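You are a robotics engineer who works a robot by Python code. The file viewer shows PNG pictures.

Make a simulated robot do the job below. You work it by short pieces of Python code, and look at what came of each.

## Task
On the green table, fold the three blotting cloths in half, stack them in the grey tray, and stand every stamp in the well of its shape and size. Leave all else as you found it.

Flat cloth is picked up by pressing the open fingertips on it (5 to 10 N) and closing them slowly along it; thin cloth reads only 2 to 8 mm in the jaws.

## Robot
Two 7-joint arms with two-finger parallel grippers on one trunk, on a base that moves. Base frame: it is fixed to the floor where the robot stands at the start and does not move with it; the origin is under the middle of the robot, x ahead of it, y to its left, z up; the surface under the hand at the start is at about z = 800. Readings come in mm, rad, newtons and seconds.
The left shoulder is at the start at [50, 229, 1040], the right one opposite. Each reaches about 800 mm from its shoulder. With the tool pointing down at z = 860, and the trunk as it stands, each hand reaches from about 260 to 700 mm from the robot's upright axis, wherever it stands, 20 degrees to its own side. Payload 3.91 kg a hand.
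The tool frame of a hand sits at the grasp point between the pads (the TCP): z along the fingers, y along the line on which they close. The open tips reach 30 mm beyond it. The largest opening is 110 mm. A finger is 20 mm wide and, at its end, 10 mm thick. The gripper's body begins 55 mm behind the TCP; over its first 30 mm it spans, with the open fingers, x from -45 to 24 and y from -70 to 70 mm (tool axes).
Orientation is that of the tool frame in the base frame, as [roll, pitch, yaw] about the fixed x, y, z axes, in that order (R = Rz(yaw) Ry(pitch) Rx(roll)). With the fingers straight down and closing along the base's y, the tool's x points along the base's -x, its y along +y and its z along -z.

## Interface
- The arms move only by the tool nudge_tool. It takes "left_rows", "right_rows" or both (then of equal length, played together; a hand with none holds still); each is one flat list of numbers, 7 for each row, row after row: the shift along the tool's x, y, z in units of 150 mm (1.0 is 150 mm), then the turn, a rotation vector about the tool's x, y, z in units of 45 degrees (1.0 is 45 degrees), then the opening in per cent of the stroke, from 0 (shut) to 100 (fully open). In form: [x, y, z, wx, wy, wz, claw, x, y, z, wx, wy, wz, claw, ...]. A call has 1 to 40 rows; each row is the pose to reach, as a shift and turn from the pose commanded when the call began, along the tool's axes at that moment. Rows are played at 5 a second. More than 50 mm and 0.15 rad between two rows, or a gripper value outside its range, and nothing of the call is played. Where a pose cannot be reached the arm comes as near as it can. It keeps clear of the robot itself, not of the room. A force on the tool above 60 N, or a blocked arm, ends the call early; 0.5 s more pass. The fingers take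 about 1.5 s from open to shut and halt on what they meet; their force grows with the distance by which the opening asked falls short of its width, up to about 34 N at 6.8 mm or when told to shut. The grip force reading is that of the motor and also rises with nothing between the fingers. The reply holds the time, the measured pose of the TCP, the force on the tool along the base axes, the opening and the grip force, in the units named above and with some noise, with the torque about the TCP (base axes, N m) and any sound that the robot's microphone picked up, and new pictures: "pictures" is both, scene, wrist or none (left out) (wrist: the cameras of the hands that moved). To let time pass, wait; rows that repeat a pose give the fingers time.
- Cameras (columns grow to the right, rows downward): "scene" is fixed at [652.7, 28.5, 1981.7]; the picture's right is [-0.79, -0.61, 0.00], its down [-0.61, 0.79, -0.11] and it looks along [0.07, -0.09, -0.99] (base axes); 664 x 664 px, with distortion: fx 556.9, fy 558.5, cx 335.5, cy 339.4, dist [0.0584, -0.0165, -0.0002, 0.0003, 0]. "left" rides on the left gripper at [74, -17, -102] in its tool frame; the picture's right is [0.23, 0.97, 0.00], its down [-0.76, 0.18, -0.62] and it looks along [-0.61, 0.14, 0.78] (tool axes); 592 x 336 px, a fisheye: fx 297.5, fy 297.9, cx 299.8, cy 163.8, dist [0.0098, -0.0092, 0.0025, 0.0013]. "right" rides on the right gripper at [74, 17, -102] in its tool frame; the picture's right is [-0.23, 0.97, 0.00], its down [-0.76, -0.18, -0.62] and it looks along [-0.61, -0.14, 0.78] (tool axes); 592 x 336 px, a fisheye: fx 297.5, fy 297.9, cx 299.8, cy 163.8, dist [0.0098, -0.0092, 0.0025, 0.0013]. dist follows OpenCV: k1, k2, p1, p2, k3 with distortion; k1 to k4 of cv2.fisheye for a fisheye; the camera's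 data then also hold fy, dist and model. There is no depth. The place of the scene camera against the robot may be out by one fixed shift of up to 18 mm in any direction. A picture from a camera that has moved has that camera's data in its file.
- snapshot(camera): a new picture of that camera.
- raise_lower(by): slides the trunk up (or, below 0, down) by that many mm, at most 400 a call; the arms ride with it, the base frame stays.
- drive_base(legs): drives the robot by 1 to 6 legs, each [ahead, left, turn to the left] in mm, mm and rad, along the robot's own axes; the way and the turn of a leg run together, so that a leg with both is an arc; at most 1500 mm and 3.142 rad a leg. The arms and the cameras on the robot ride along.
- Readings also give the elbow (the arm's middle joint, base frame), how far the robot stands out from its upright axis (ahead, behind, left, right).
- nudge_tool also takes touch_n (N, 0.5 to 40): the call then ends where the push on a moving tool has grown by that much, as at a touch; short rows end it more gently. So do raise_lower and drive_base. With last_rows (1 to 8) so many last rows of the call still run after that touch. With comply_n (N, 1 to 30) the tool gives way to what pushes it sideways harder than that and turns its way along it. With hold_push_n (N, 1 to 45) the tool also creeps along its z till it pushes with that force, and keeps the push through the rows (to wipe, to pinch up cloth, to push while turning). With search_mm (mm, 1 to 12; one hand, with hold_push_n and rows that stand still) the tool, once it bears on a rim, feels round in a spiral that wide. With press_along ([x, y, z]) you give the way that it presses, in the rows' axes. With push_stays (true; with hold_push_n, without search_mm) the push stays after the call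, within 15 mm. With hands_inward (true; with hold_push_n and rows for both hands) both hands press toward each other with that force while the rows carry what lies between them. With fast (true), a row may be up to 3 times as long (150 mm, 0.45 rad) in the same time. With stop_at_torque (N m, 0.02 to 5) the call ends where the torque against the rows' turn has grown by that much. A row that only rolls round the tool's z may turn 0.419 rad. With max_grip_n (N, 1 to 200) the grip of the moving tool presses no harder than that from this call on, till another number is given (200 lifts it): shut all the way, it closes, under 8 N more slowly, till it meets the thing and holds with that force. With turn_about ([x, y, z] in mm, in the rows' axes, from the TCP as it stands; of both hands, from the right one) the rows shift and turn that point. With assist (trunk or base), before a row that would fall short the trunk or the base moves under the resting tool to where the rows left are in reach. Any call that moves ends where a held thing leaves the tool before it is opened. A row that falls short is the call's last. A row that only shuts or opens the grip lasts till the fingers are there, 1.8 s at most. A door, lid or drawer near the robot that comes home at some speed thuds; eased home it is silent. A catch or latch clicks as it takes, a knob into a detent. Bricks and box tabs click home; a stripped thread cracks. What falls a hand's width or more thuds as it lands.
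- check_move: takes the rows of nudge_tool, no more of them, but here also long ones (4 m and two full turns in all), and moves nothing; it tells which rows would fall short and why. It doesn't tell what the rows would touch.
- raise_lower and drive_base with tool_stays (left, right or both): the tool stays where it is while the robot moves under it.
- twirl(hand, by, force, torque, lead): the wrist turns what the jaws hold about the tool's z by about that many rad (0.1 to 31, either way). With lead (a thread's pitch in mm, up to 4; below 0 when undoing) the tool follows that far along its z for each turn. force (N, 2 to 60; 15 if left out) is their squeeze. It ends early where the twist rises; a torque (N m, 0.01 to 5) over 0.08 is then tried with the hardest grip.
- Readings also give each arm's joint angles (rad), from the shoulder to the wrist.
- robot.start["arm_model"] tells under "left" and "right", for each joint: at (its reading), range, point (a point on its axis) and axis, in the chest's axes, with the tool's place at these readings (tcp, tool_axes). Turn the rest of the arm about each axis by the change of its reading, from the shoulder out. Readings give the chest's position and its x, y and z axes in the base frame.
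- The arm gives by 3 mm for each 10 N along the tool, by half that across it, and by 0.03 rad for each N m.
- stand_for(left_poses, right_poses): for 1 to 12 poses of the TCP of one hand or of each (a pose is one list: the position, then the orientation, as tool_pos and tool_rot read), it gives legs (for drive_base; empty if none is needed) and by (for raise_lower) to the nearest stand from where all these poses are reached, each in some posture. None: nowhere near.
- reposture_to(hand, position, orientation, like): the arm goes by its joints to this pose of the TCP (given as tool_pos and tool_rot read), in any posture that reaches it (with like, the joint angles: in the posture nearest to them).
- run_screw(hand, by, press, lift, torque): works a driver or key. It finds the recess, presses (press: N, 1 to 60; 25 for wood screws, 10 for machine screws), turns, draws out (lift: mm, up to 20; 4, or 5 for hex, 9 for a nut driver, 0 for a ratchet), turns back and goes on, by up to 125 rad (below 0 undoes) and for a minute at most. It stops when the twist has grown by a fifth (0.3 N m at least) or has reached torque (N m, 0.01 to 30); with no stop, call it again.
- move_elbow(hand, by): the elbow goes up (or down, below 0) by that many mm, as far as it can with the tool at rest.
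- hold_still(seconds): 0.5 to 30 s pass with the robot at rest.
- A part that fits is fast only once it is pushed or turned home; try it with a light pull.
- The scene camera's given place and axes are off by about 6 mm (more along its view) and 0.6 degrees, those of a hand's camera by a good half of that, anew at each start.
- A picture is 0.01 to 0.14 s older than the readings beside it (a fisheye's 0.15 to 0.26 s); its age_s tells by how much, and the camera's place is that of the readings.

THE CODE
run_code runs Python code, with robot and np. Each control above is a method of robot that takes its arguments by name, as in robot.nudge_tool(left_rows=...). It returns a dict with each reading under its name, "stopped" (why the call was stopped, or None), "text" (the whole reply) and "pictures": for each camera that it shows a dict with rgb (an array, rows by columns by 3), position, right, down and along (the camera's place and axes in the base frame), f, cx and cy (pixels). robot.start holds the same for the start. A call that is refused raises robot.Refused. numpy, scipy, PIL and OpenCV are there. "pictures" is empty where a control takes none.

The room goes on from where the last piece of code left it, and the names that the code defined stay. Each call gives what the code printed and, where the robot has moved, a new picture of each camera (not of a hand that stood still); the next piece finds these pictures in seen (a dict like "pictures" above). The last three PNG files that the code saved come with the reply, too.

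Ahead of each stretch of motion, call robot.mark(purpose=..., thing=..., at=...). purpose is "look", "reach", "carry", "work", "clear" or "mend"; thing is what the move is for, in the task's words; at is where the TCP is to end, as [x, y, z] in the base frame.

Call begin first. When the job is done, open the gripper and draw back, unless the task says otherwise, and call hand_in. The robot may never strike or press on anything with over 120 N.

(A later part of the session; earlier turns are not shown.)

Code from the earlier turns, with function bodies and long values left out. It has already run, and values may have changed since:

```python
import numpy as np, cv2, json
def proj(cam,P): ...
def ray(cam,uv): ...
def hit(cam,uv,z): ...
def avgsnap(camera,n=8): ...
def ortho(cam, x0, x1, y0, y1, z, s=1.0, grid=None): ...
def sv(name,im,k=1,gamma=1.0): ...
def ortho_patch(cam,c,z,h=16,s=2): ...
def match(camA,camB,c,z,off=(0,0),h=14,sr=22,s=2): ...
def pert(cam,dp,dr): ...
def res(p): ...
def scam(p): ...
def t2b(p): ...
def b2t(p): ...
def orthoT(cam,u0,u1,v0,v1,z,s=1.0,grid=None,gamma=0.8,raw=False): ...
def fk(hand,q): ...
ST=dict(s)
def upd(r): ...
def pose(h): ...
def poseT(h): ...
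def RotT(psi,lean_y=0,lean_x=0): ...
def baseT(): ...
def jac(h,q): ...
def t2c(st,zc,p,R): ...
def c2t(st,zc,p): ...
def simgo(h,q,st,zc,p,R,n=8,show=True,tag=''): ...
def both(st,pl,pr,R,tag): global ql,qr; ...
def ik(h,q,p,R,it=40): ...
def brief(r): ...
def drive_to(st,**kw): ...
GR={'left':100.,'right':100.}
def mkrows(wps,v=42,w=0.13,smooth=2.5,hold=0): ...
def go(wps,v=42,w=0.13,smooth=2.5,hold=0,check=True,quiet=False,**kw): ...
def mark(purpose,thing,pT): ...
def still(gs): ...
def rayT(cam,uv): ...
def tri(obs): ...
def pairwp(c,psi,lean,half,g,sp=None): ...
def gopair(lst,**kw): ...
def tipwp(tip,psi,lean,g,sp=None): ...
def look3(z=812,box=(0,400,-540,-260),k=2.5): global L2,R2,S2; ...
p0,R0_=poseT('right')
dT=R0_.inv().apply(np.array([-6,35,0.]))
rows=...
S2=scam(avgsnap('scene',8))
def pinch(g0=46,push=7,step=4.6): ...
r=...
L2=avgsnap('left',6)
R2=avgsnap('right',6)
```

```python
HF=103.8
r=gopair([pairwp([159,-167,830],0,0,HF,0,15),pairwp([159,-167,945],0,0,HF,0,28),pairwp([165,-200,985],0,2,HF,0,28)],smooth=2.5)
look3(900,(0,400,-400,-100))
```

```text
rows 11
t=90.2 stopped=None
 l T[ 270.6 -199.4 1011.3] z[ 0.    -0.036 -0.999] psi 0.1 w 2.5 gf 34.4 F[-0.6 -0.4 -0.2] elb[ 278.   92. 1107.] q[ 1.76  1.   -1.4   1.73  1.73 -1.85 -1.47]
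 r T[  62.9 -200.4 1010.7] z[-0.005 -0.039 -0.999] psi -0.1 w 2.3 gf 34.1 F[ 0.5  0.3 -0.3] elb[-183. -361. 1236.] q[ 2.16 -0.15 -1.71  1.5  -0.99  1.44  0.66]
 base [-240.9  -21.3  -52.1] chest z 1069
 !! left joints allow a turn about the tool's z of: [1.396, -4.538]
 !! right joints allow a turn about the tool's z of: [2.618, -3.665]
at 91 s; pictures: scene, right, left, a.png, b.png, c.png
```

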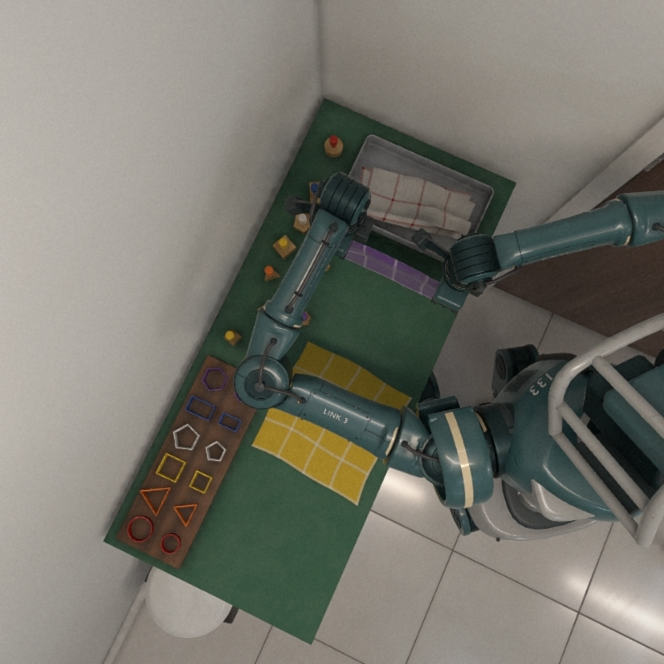

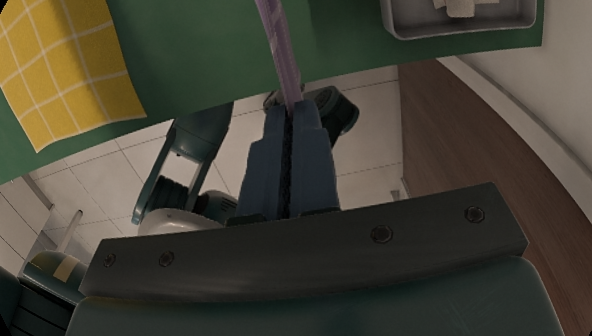

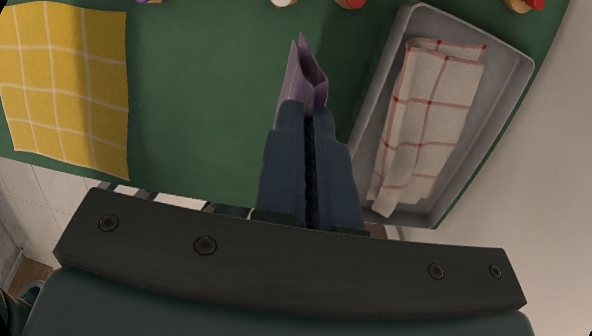

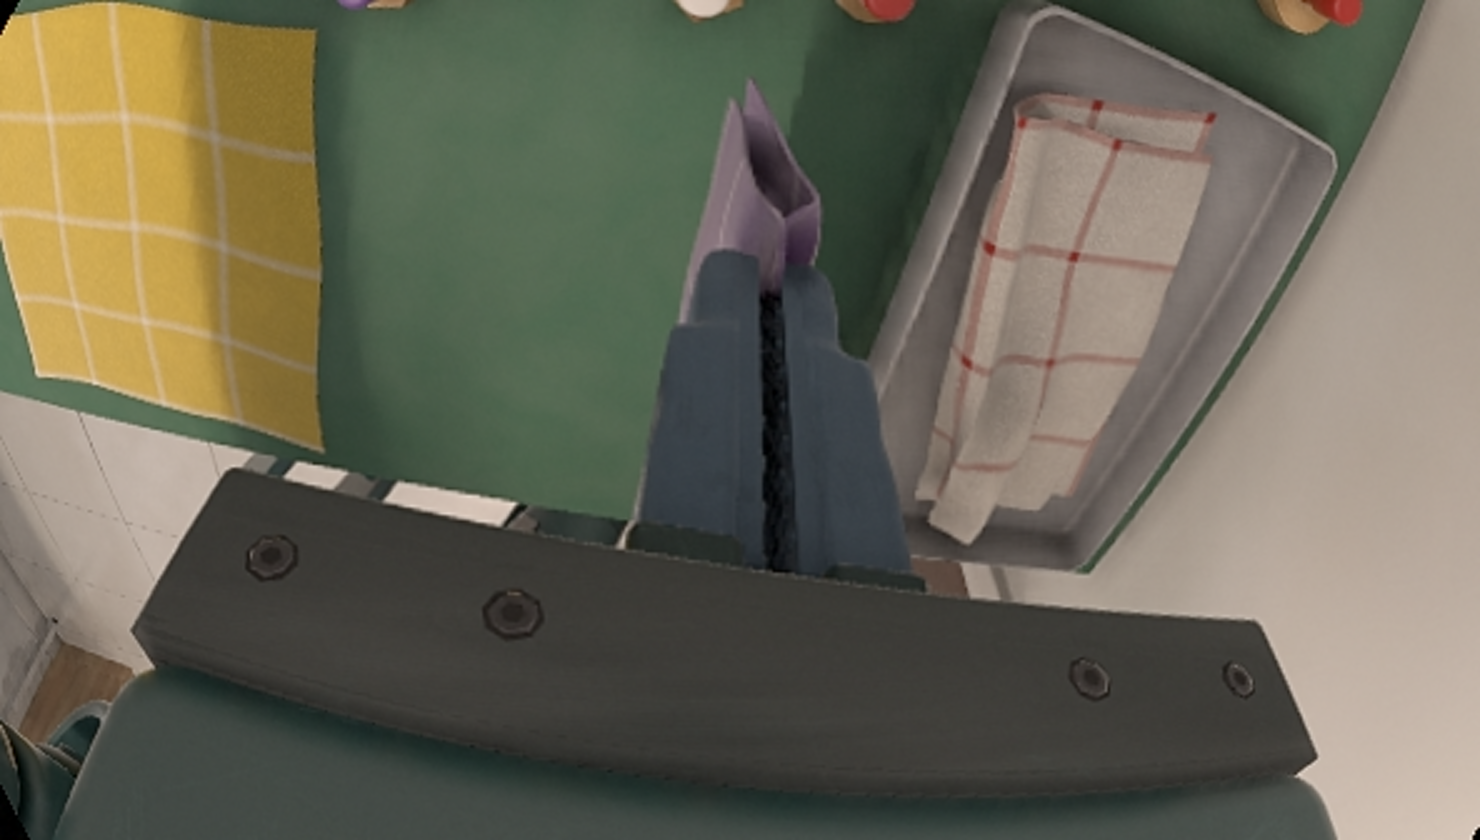

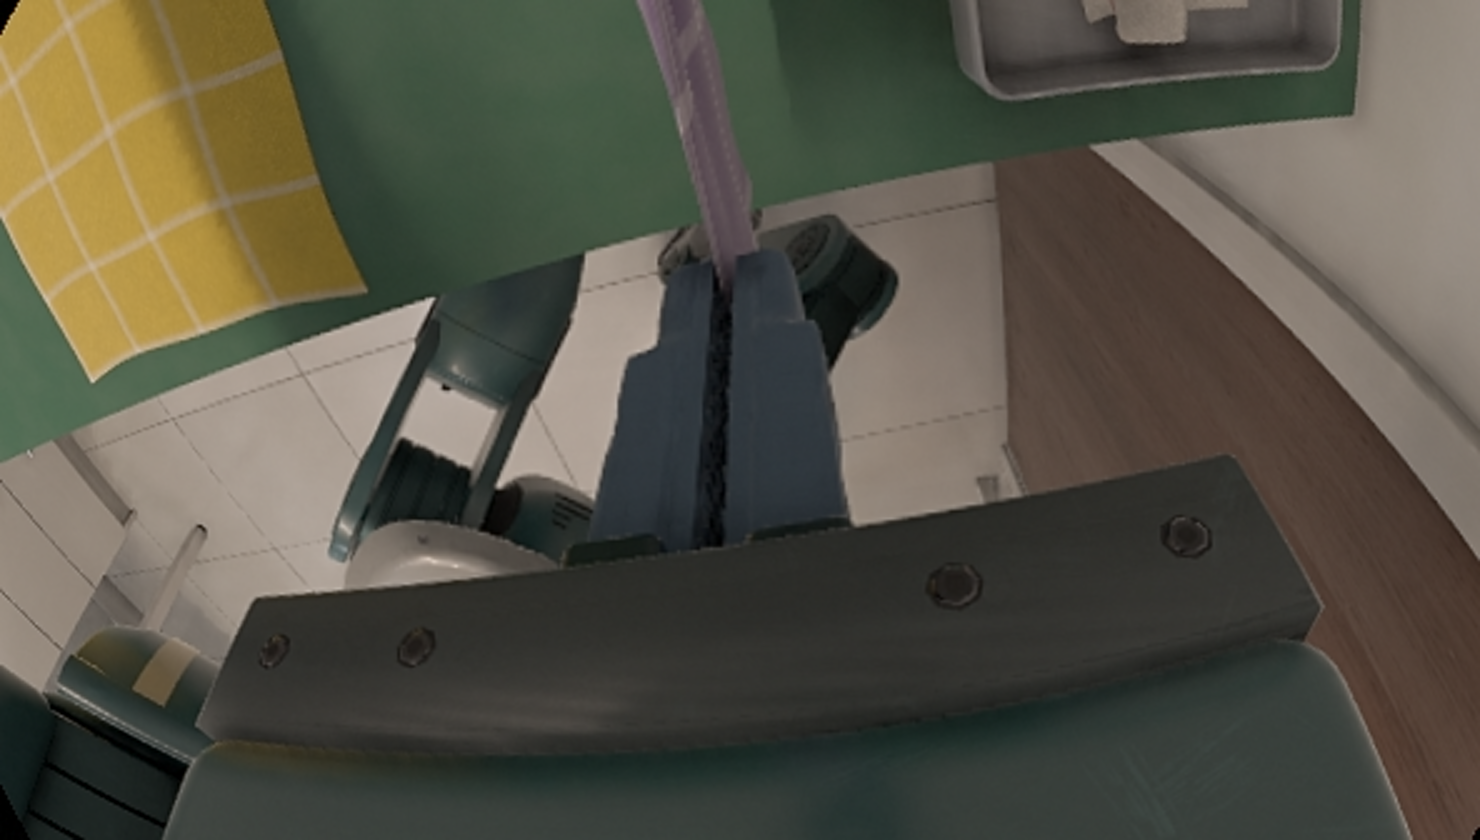

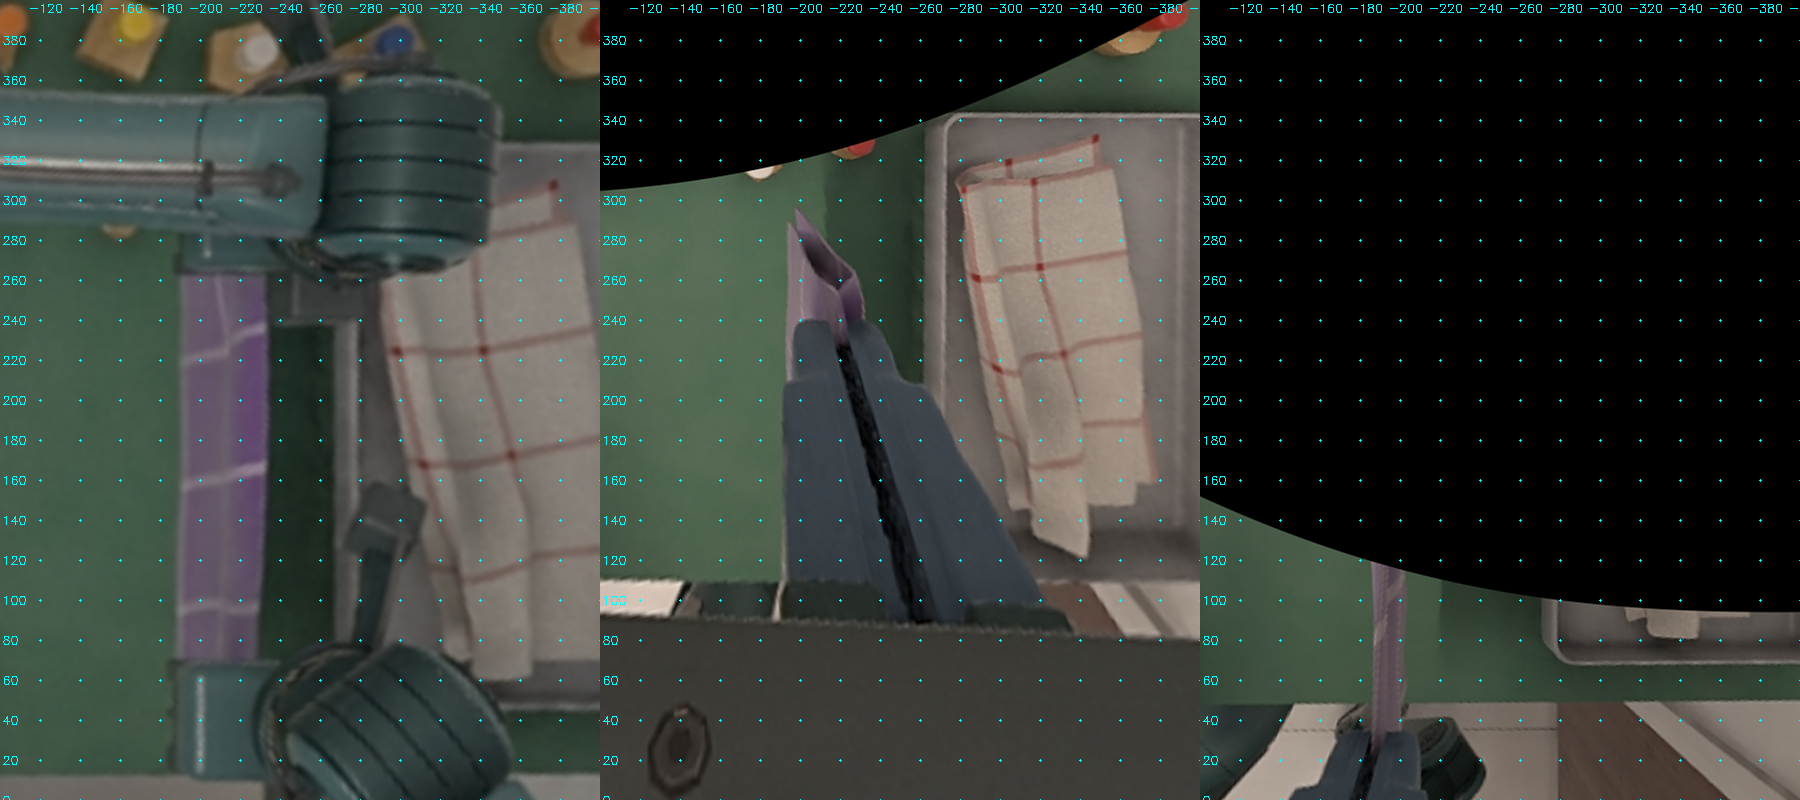

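```python
mark('carry','purple blotting cloth',[187,-325,875])
r=gopair([pairwp([168,-290,990],0,6,HF,0,30),pairwp([185,-410,985],0,14,HF,0,30),pairwp([187,-443,968],0,17,HF,0,14),pairwp([187,-449,950],0,18,HF,0,10)],smooth=3)
look3(830)
```

```text
rows 15
t=94.5 stopped=None
 l T[ 290.9 -439.5  979. ] z[-0.    -0.309 -0.951] psi 0.1 w 2.5 gf 34.1 F[-0.3 -0.2  0. ] elb[ 227.  -94. 1098.] q[ 1.65  0.37 -1.39  0.88  1.55 -1.47 -1.72]
 r T[  82.3 -440.   977.9] z[ 0.001 -0.302 -0.953] psi -0.1 w 2.3 gf 33.3 F[ 0.5  0.2 -0.1] elb[-213. -417. 1205.] q[ 2.04  0.04 -1.97  1.27 -1.3   1.44  0.23]
 base [-240.8  -21.3  -52.1] chest z 1071
 !! left joints allow a turn about the tool's z of: [1.222, -4.712]
 !! right joints allow a turn about the tool's z of: [2.967, -3.142]
at 95 s; pictures: scene, right, left, a.png, b.png, c.png
```

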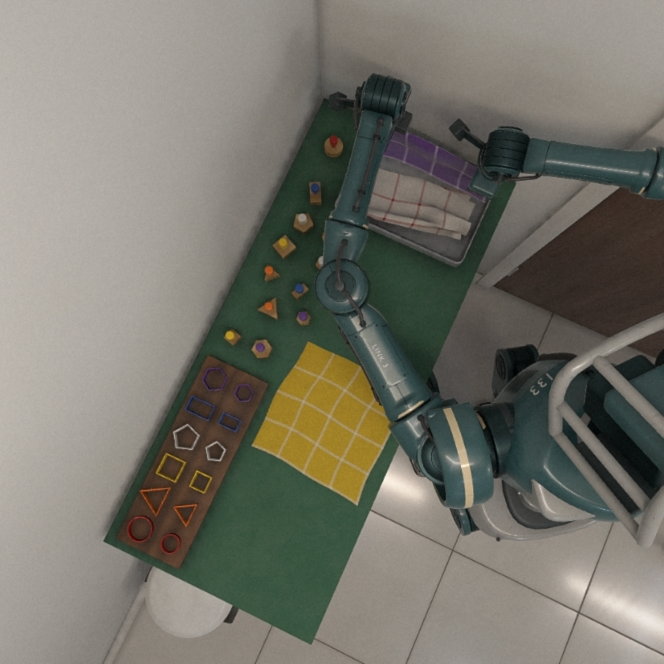

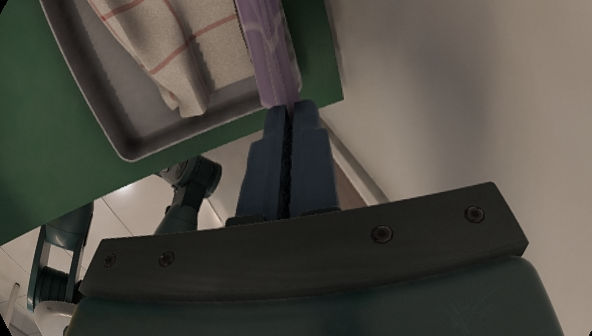

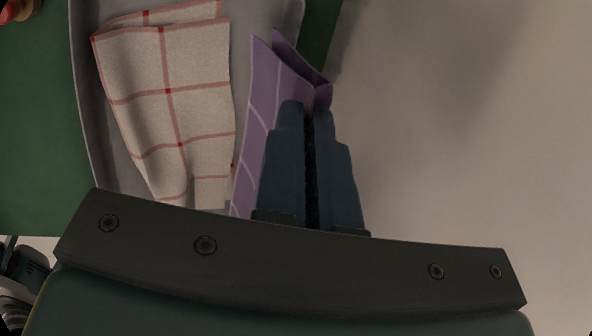

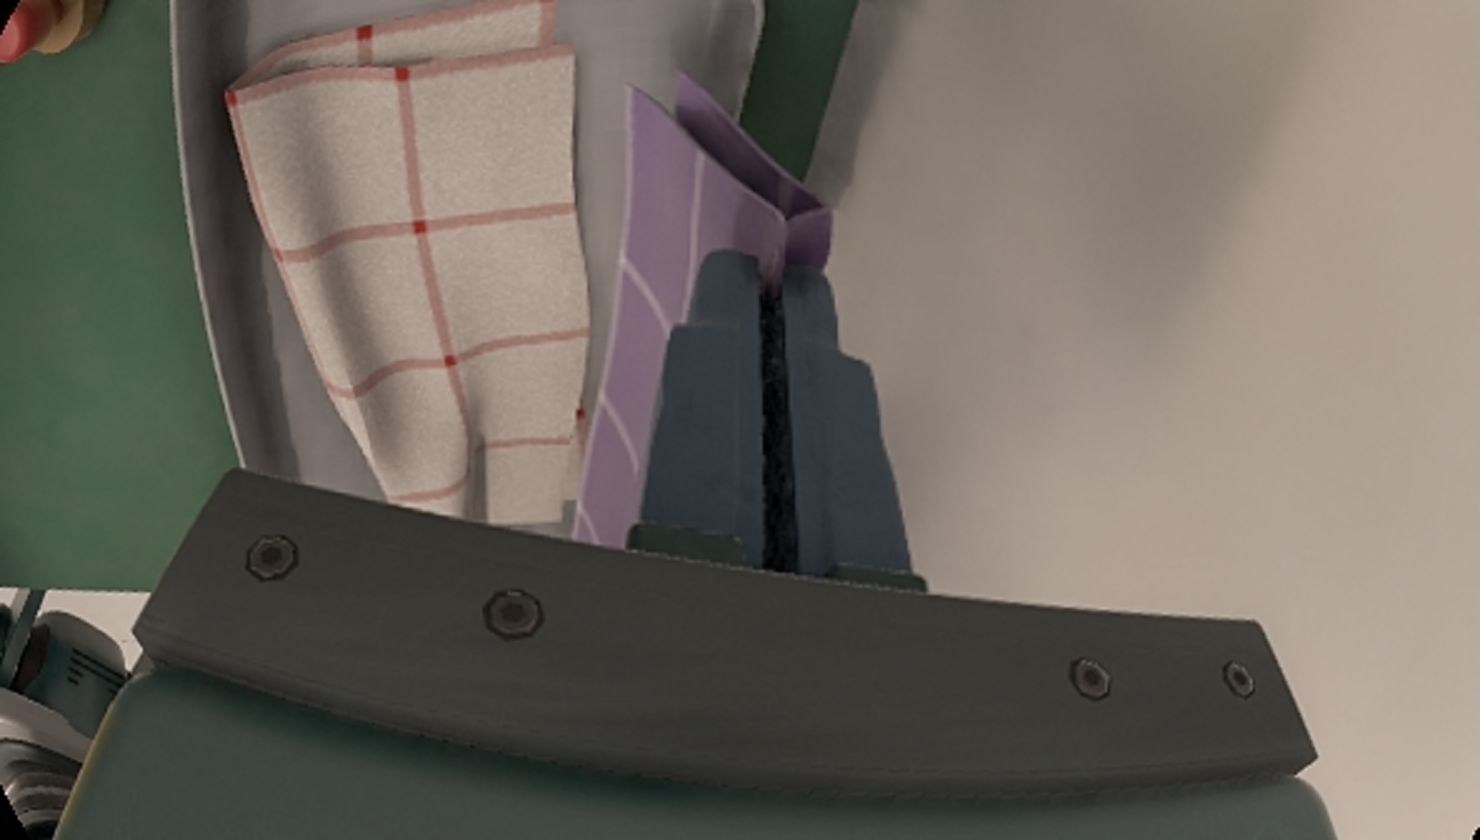

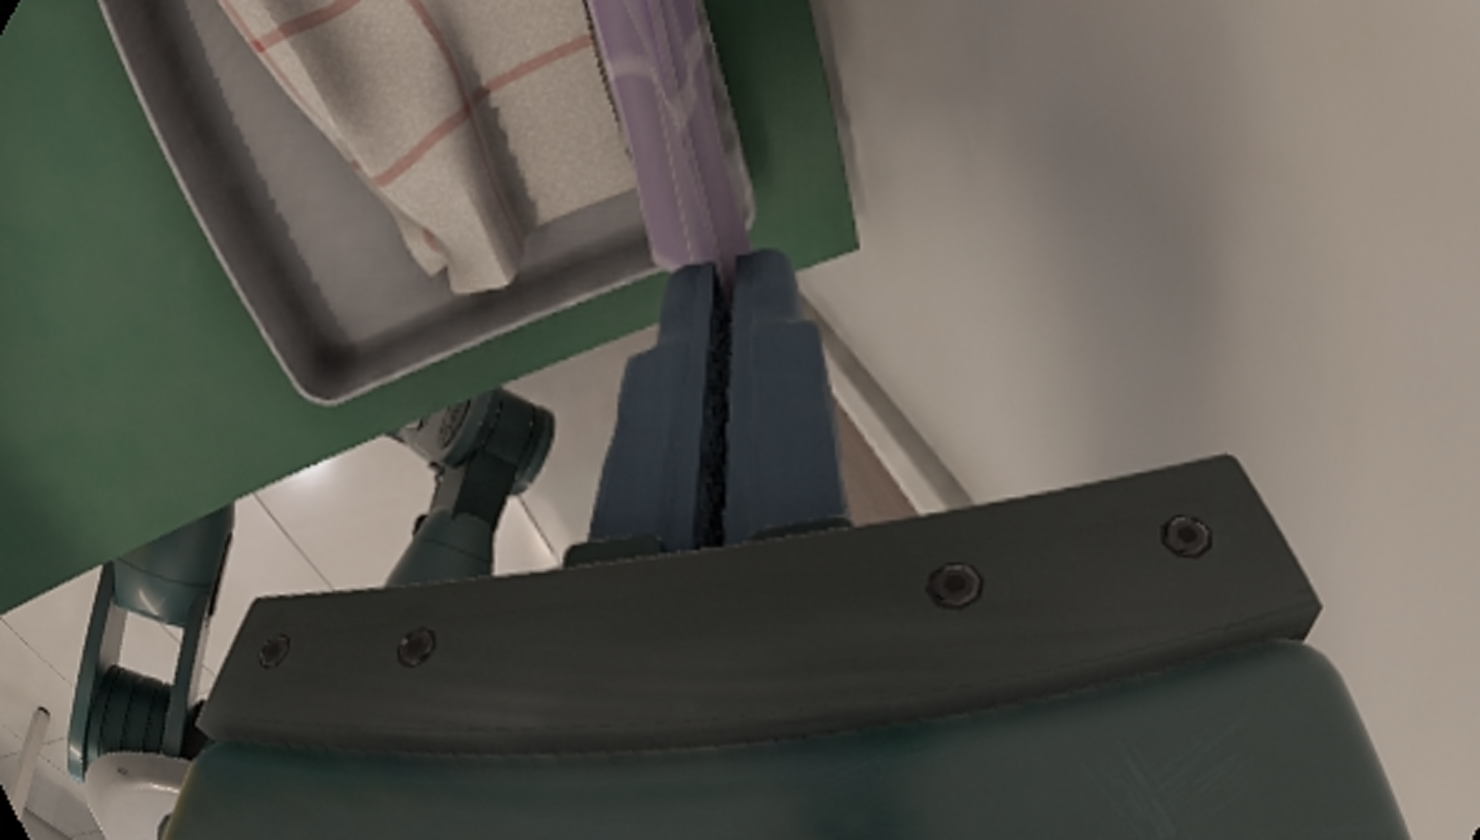

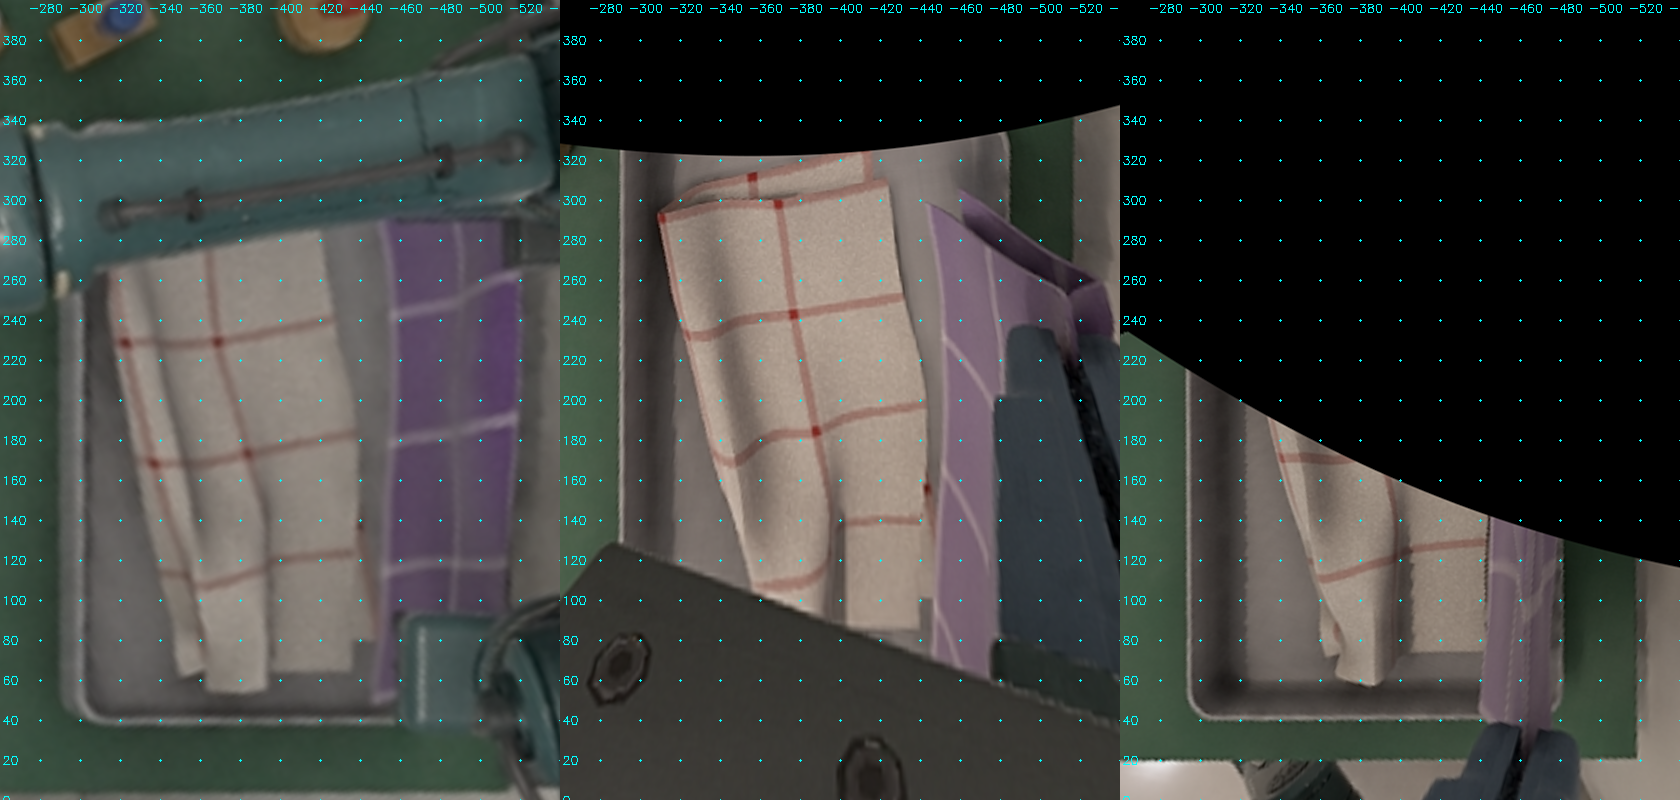

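```python
uc=195
r=gopair([pairwp([uc,-453,936],1,19,HF,0,12),pairwp([uc,-428,921],2,23,HF,0,14),pairwp([uc,-392,893],3,28,HF,0,16),pairwp([uc,-362,867],4,32,HF,0,16),pairwp([uc,-343,849],4,35,HF,0,14)],smooth=2)
look3(820)
```

```text
rows 14
t=98.8 stopped=None
 l T[ 297.3 -318.9  873.1] z[ 0.037 -0.571 -0.82 ] psi 3.9 w 2.5 gf 33.9 F[-0.4  0.1 -0.1] elb[ 279.   90. 1033.] q[ 1.35  0.99 -1.4   1.69  1.39 -0.96 -1.46]
 r T[  89.8 -333.2  872.8] z[ 0.038 -0.572 -0.819] psi 4.2 w 2.3 gf 33.5 F[ 0.2  0.1 -0.4] elb[-145. -367. 1163.] q[ 1.92 -0.24 -2.05  1.49 -1.65  1.45  0.71]
 base [-240.8  -21.3  -52.1] chest z 1071
 !! left joints allow a turn about the tool's z of: [1.571, -4.538]
 !! right joints allow a turn about the tool's z of: [2.269, -3.665]
at 99 s; pictures: scene, right, left, a.png, b.png, c.png
```

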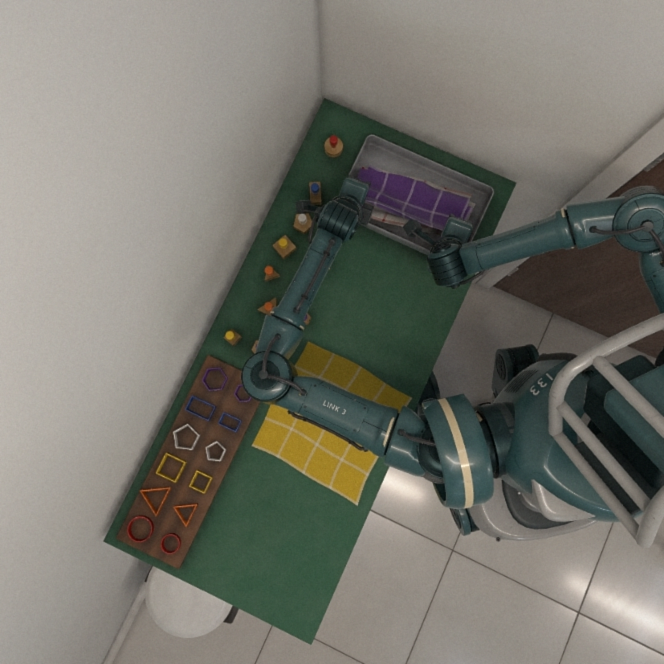

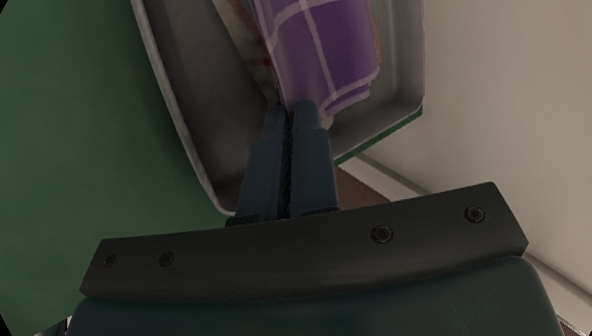

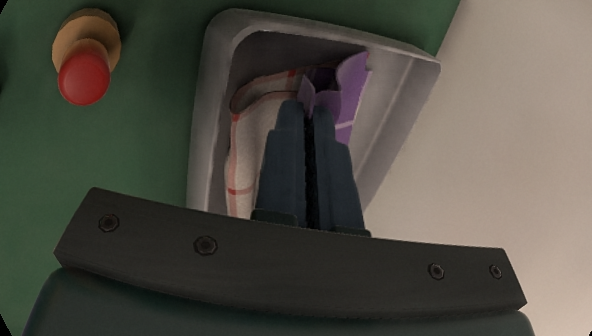

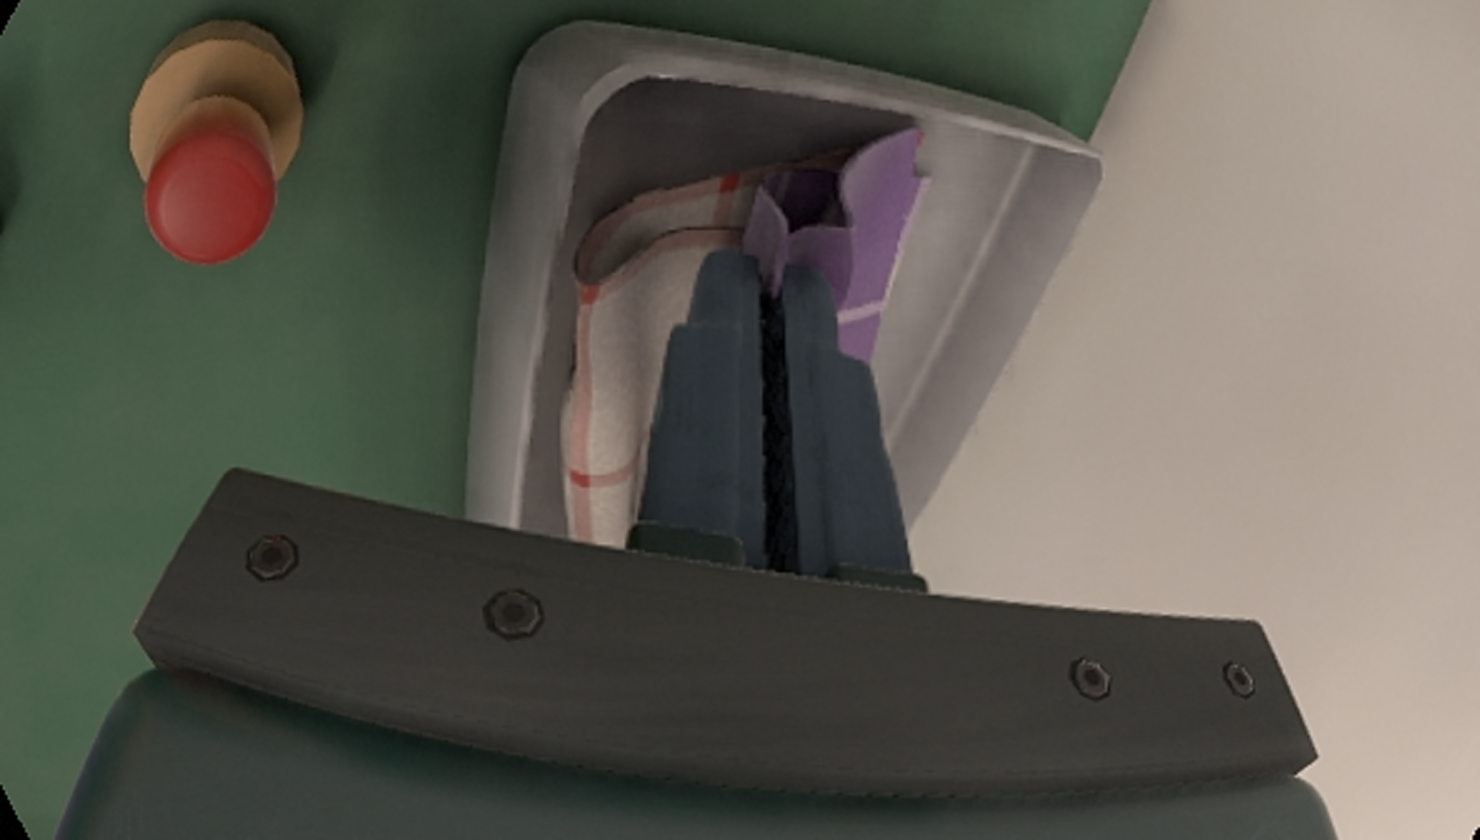

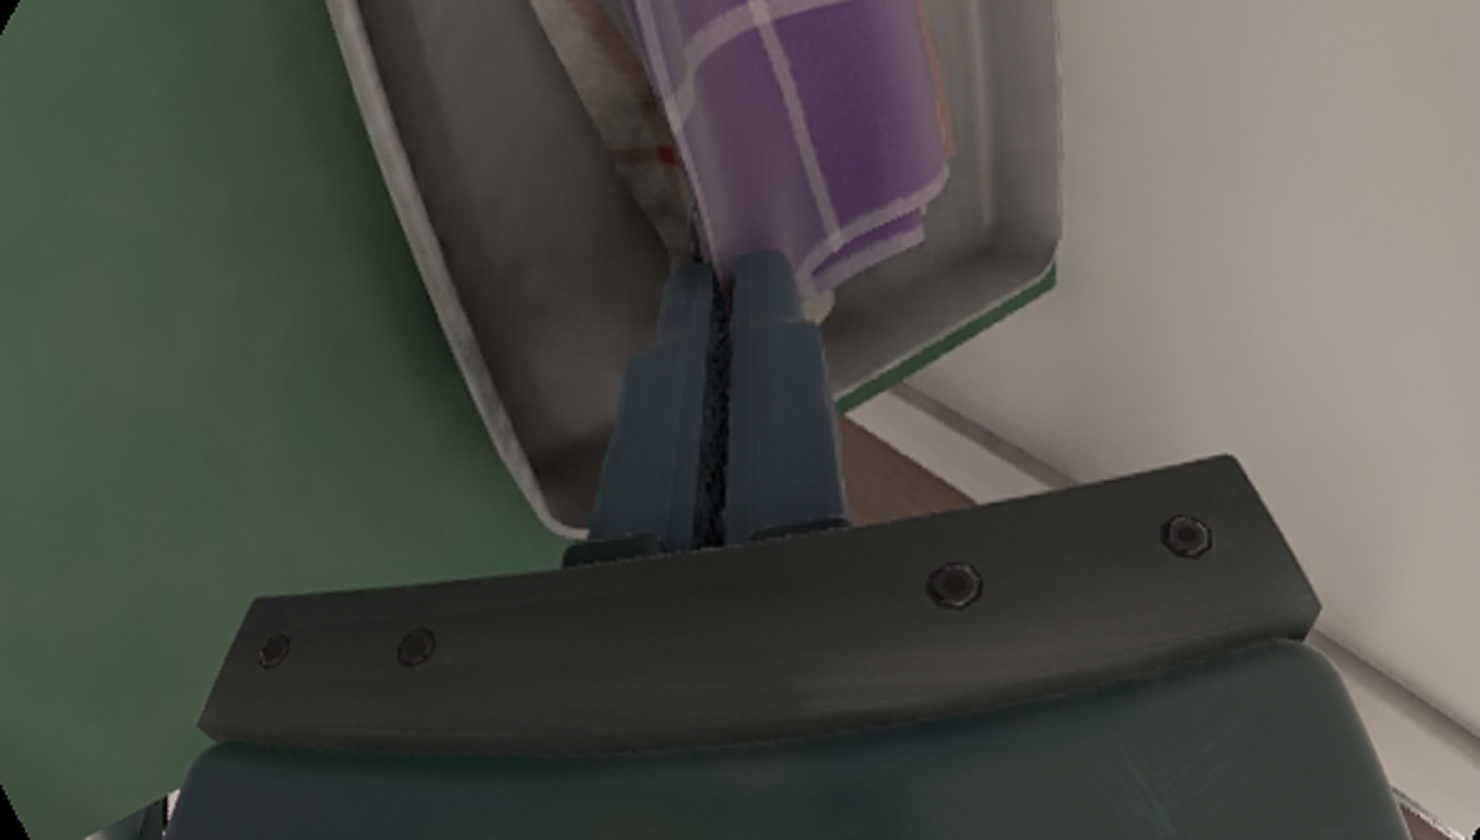

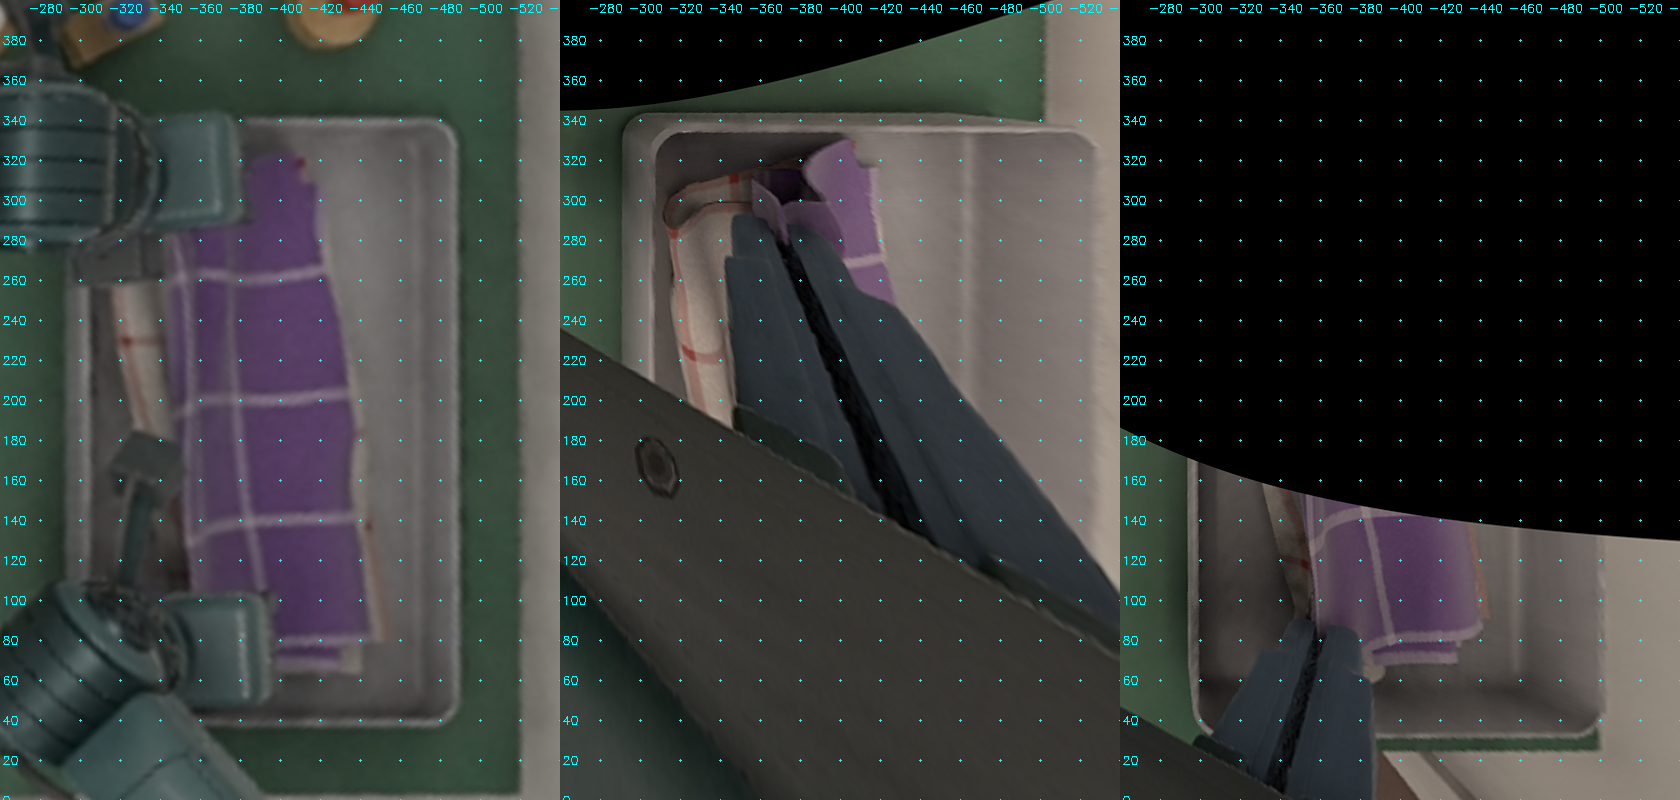

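```python
mark('clear','purple blotting cloth',[150,-167,900])
r=gopair([pairwp([uc,-338,845],4,35,HF,0,10),pairwp([uc,-338,846],4,35,HF,20),pairwp([uc,-312,884],4,33,HF,26,20),pairwp([155,-215,895],0,8,HF,46),pairwp([150,-167,872],-3,0,HF,46,30)],smooth=2)
S2=scam(avgsnap('scene',8)); L2=avgsnap('left',4)
sv('a.png',L2['rgb'],2.5,0.8); sv('c.png',orthoT(S2,20,360,-500,-280,818,3,20,0.7))
```

```text
rows 12
t=101.7 stopped=None
 l T[ 253.5 -172.1  901.6] z[ 0.004 -0.006 -1.   ] psi -3.1 w 49.6 gf 0.2 F[ 0.2 -0.3  0.2] elb[ 278.  127. 1062.] q[ 1.5   1.12 -1.41  1.94  1.57 -1.66 -1.48]
 r T[  47.  -161.1  901.2] z[ 0.004 -0.007 -1.   ] psi -3.2 w 49.4 gf 0.0 F[ 0.   0.2 -0.1] elb[-149. -381. 1148.] q[ 1.84 -0.2  -1.7   1.67 -1.33  1.37  0.97]
 base [-240.8  -21.4  -52.1] chest z 1071
 !! left joints allow a turn about the tool's z of: [1.396, -4.363]
 !! right joints allow a turn about the tool's z of: [2.269, -4.014]
at 102 s; pictures: scene, right, left, a.png, c.png
```

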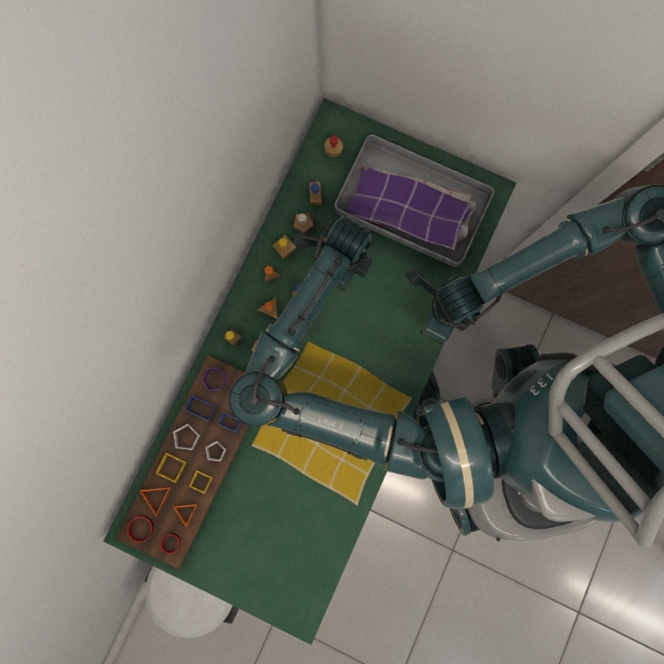

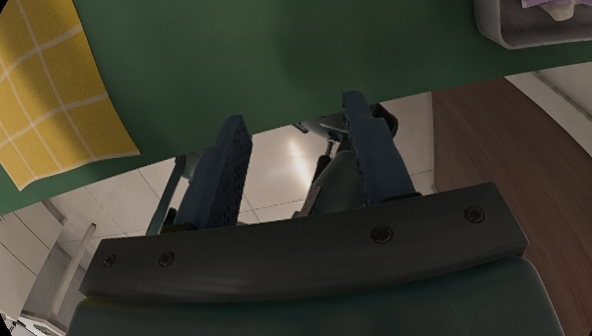

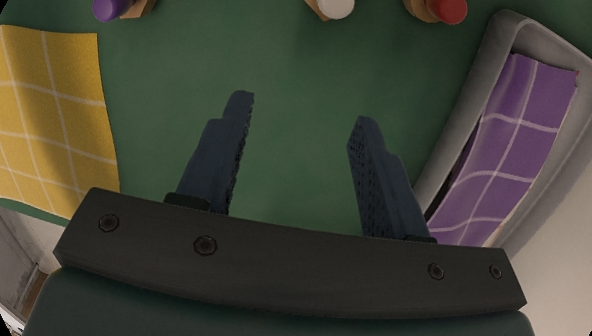

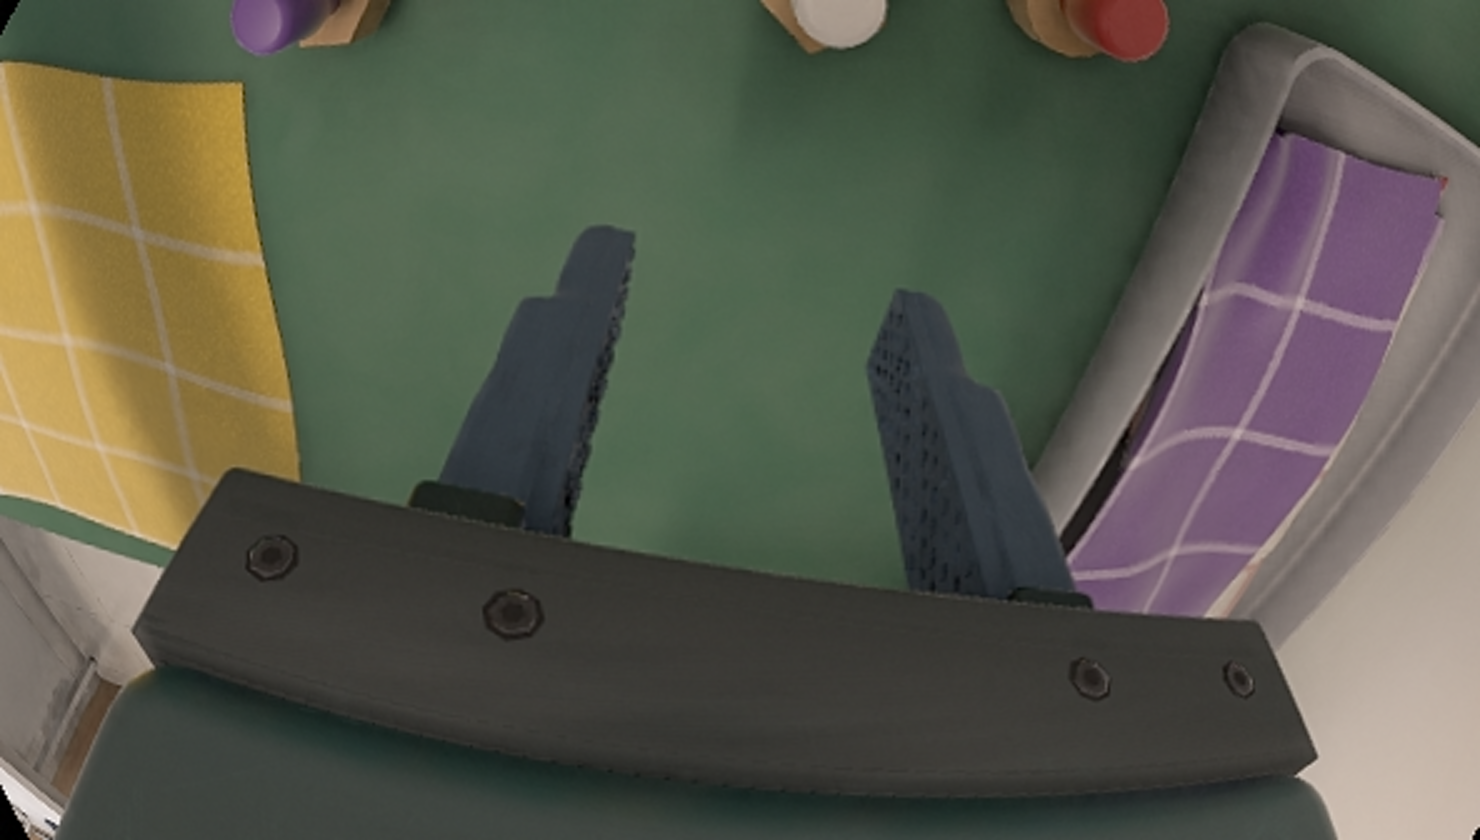

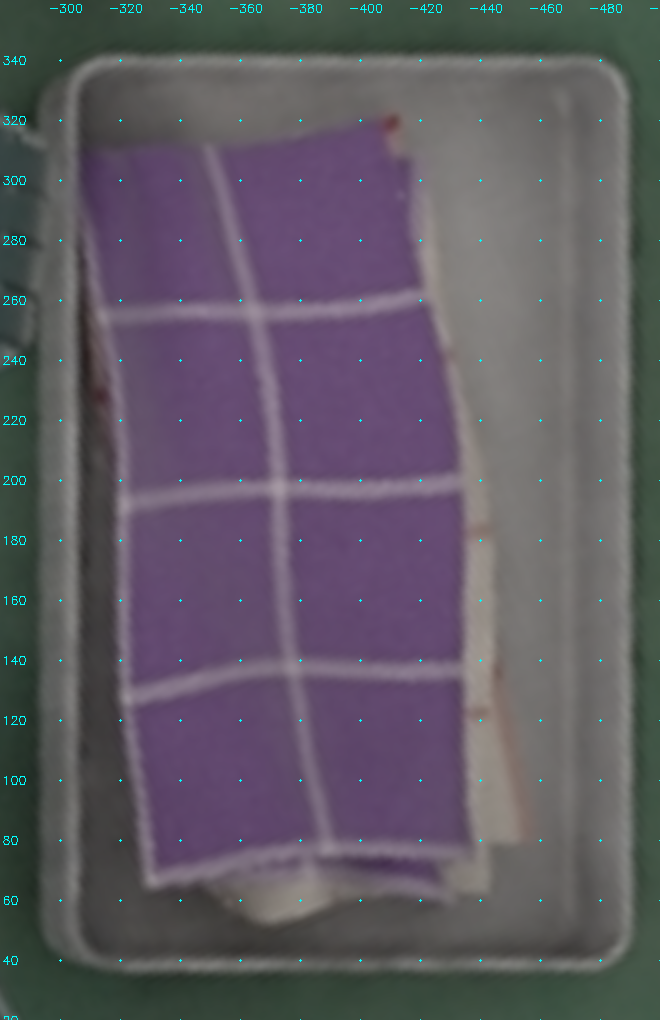

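```python
mark('reach','yellow blotting cloth',[153,105,833])
r=drive_to([-238,250,-52.])
R2=avgsnap('right',6); S2=scam(avgsnap('scene',8)); L2=avgsnap('left',6)
sv('a.png',np.vstack([orthoT(L2,190,300,-30,260,805,5,10,1.2),orthoT(R2,10,110,-30,260,802,5,10,1.2)]))
```

```text
t=104.0 stopped=None
 l T[256.2  96.4 901.4] z[ 0.003 -0.007 -1.   ] psi -3.0 w 49.6 gf 0.0 F[ 0.1 -0.3  0.2] elb[ 280.  395. 1062.] q[ 1.5   1.12 -1.41  1.94  1.57 -1.66 -1.48]
 r T[ 49.8 107.  901.4] z[ 0.004 -0.009 -1.   ] psi -3.1 w 49.4 gf 0.1 F[-0.2  0.6 -0.1] elb[-146. -113. 1148.] q[ 1.84 -0.2  -1.7   1.67 -1.33  1.37  0.97]
 base [-238.   247.2  -52.1] chest z 1071
at 104 s; pictures: scene, right, left, a.png
```

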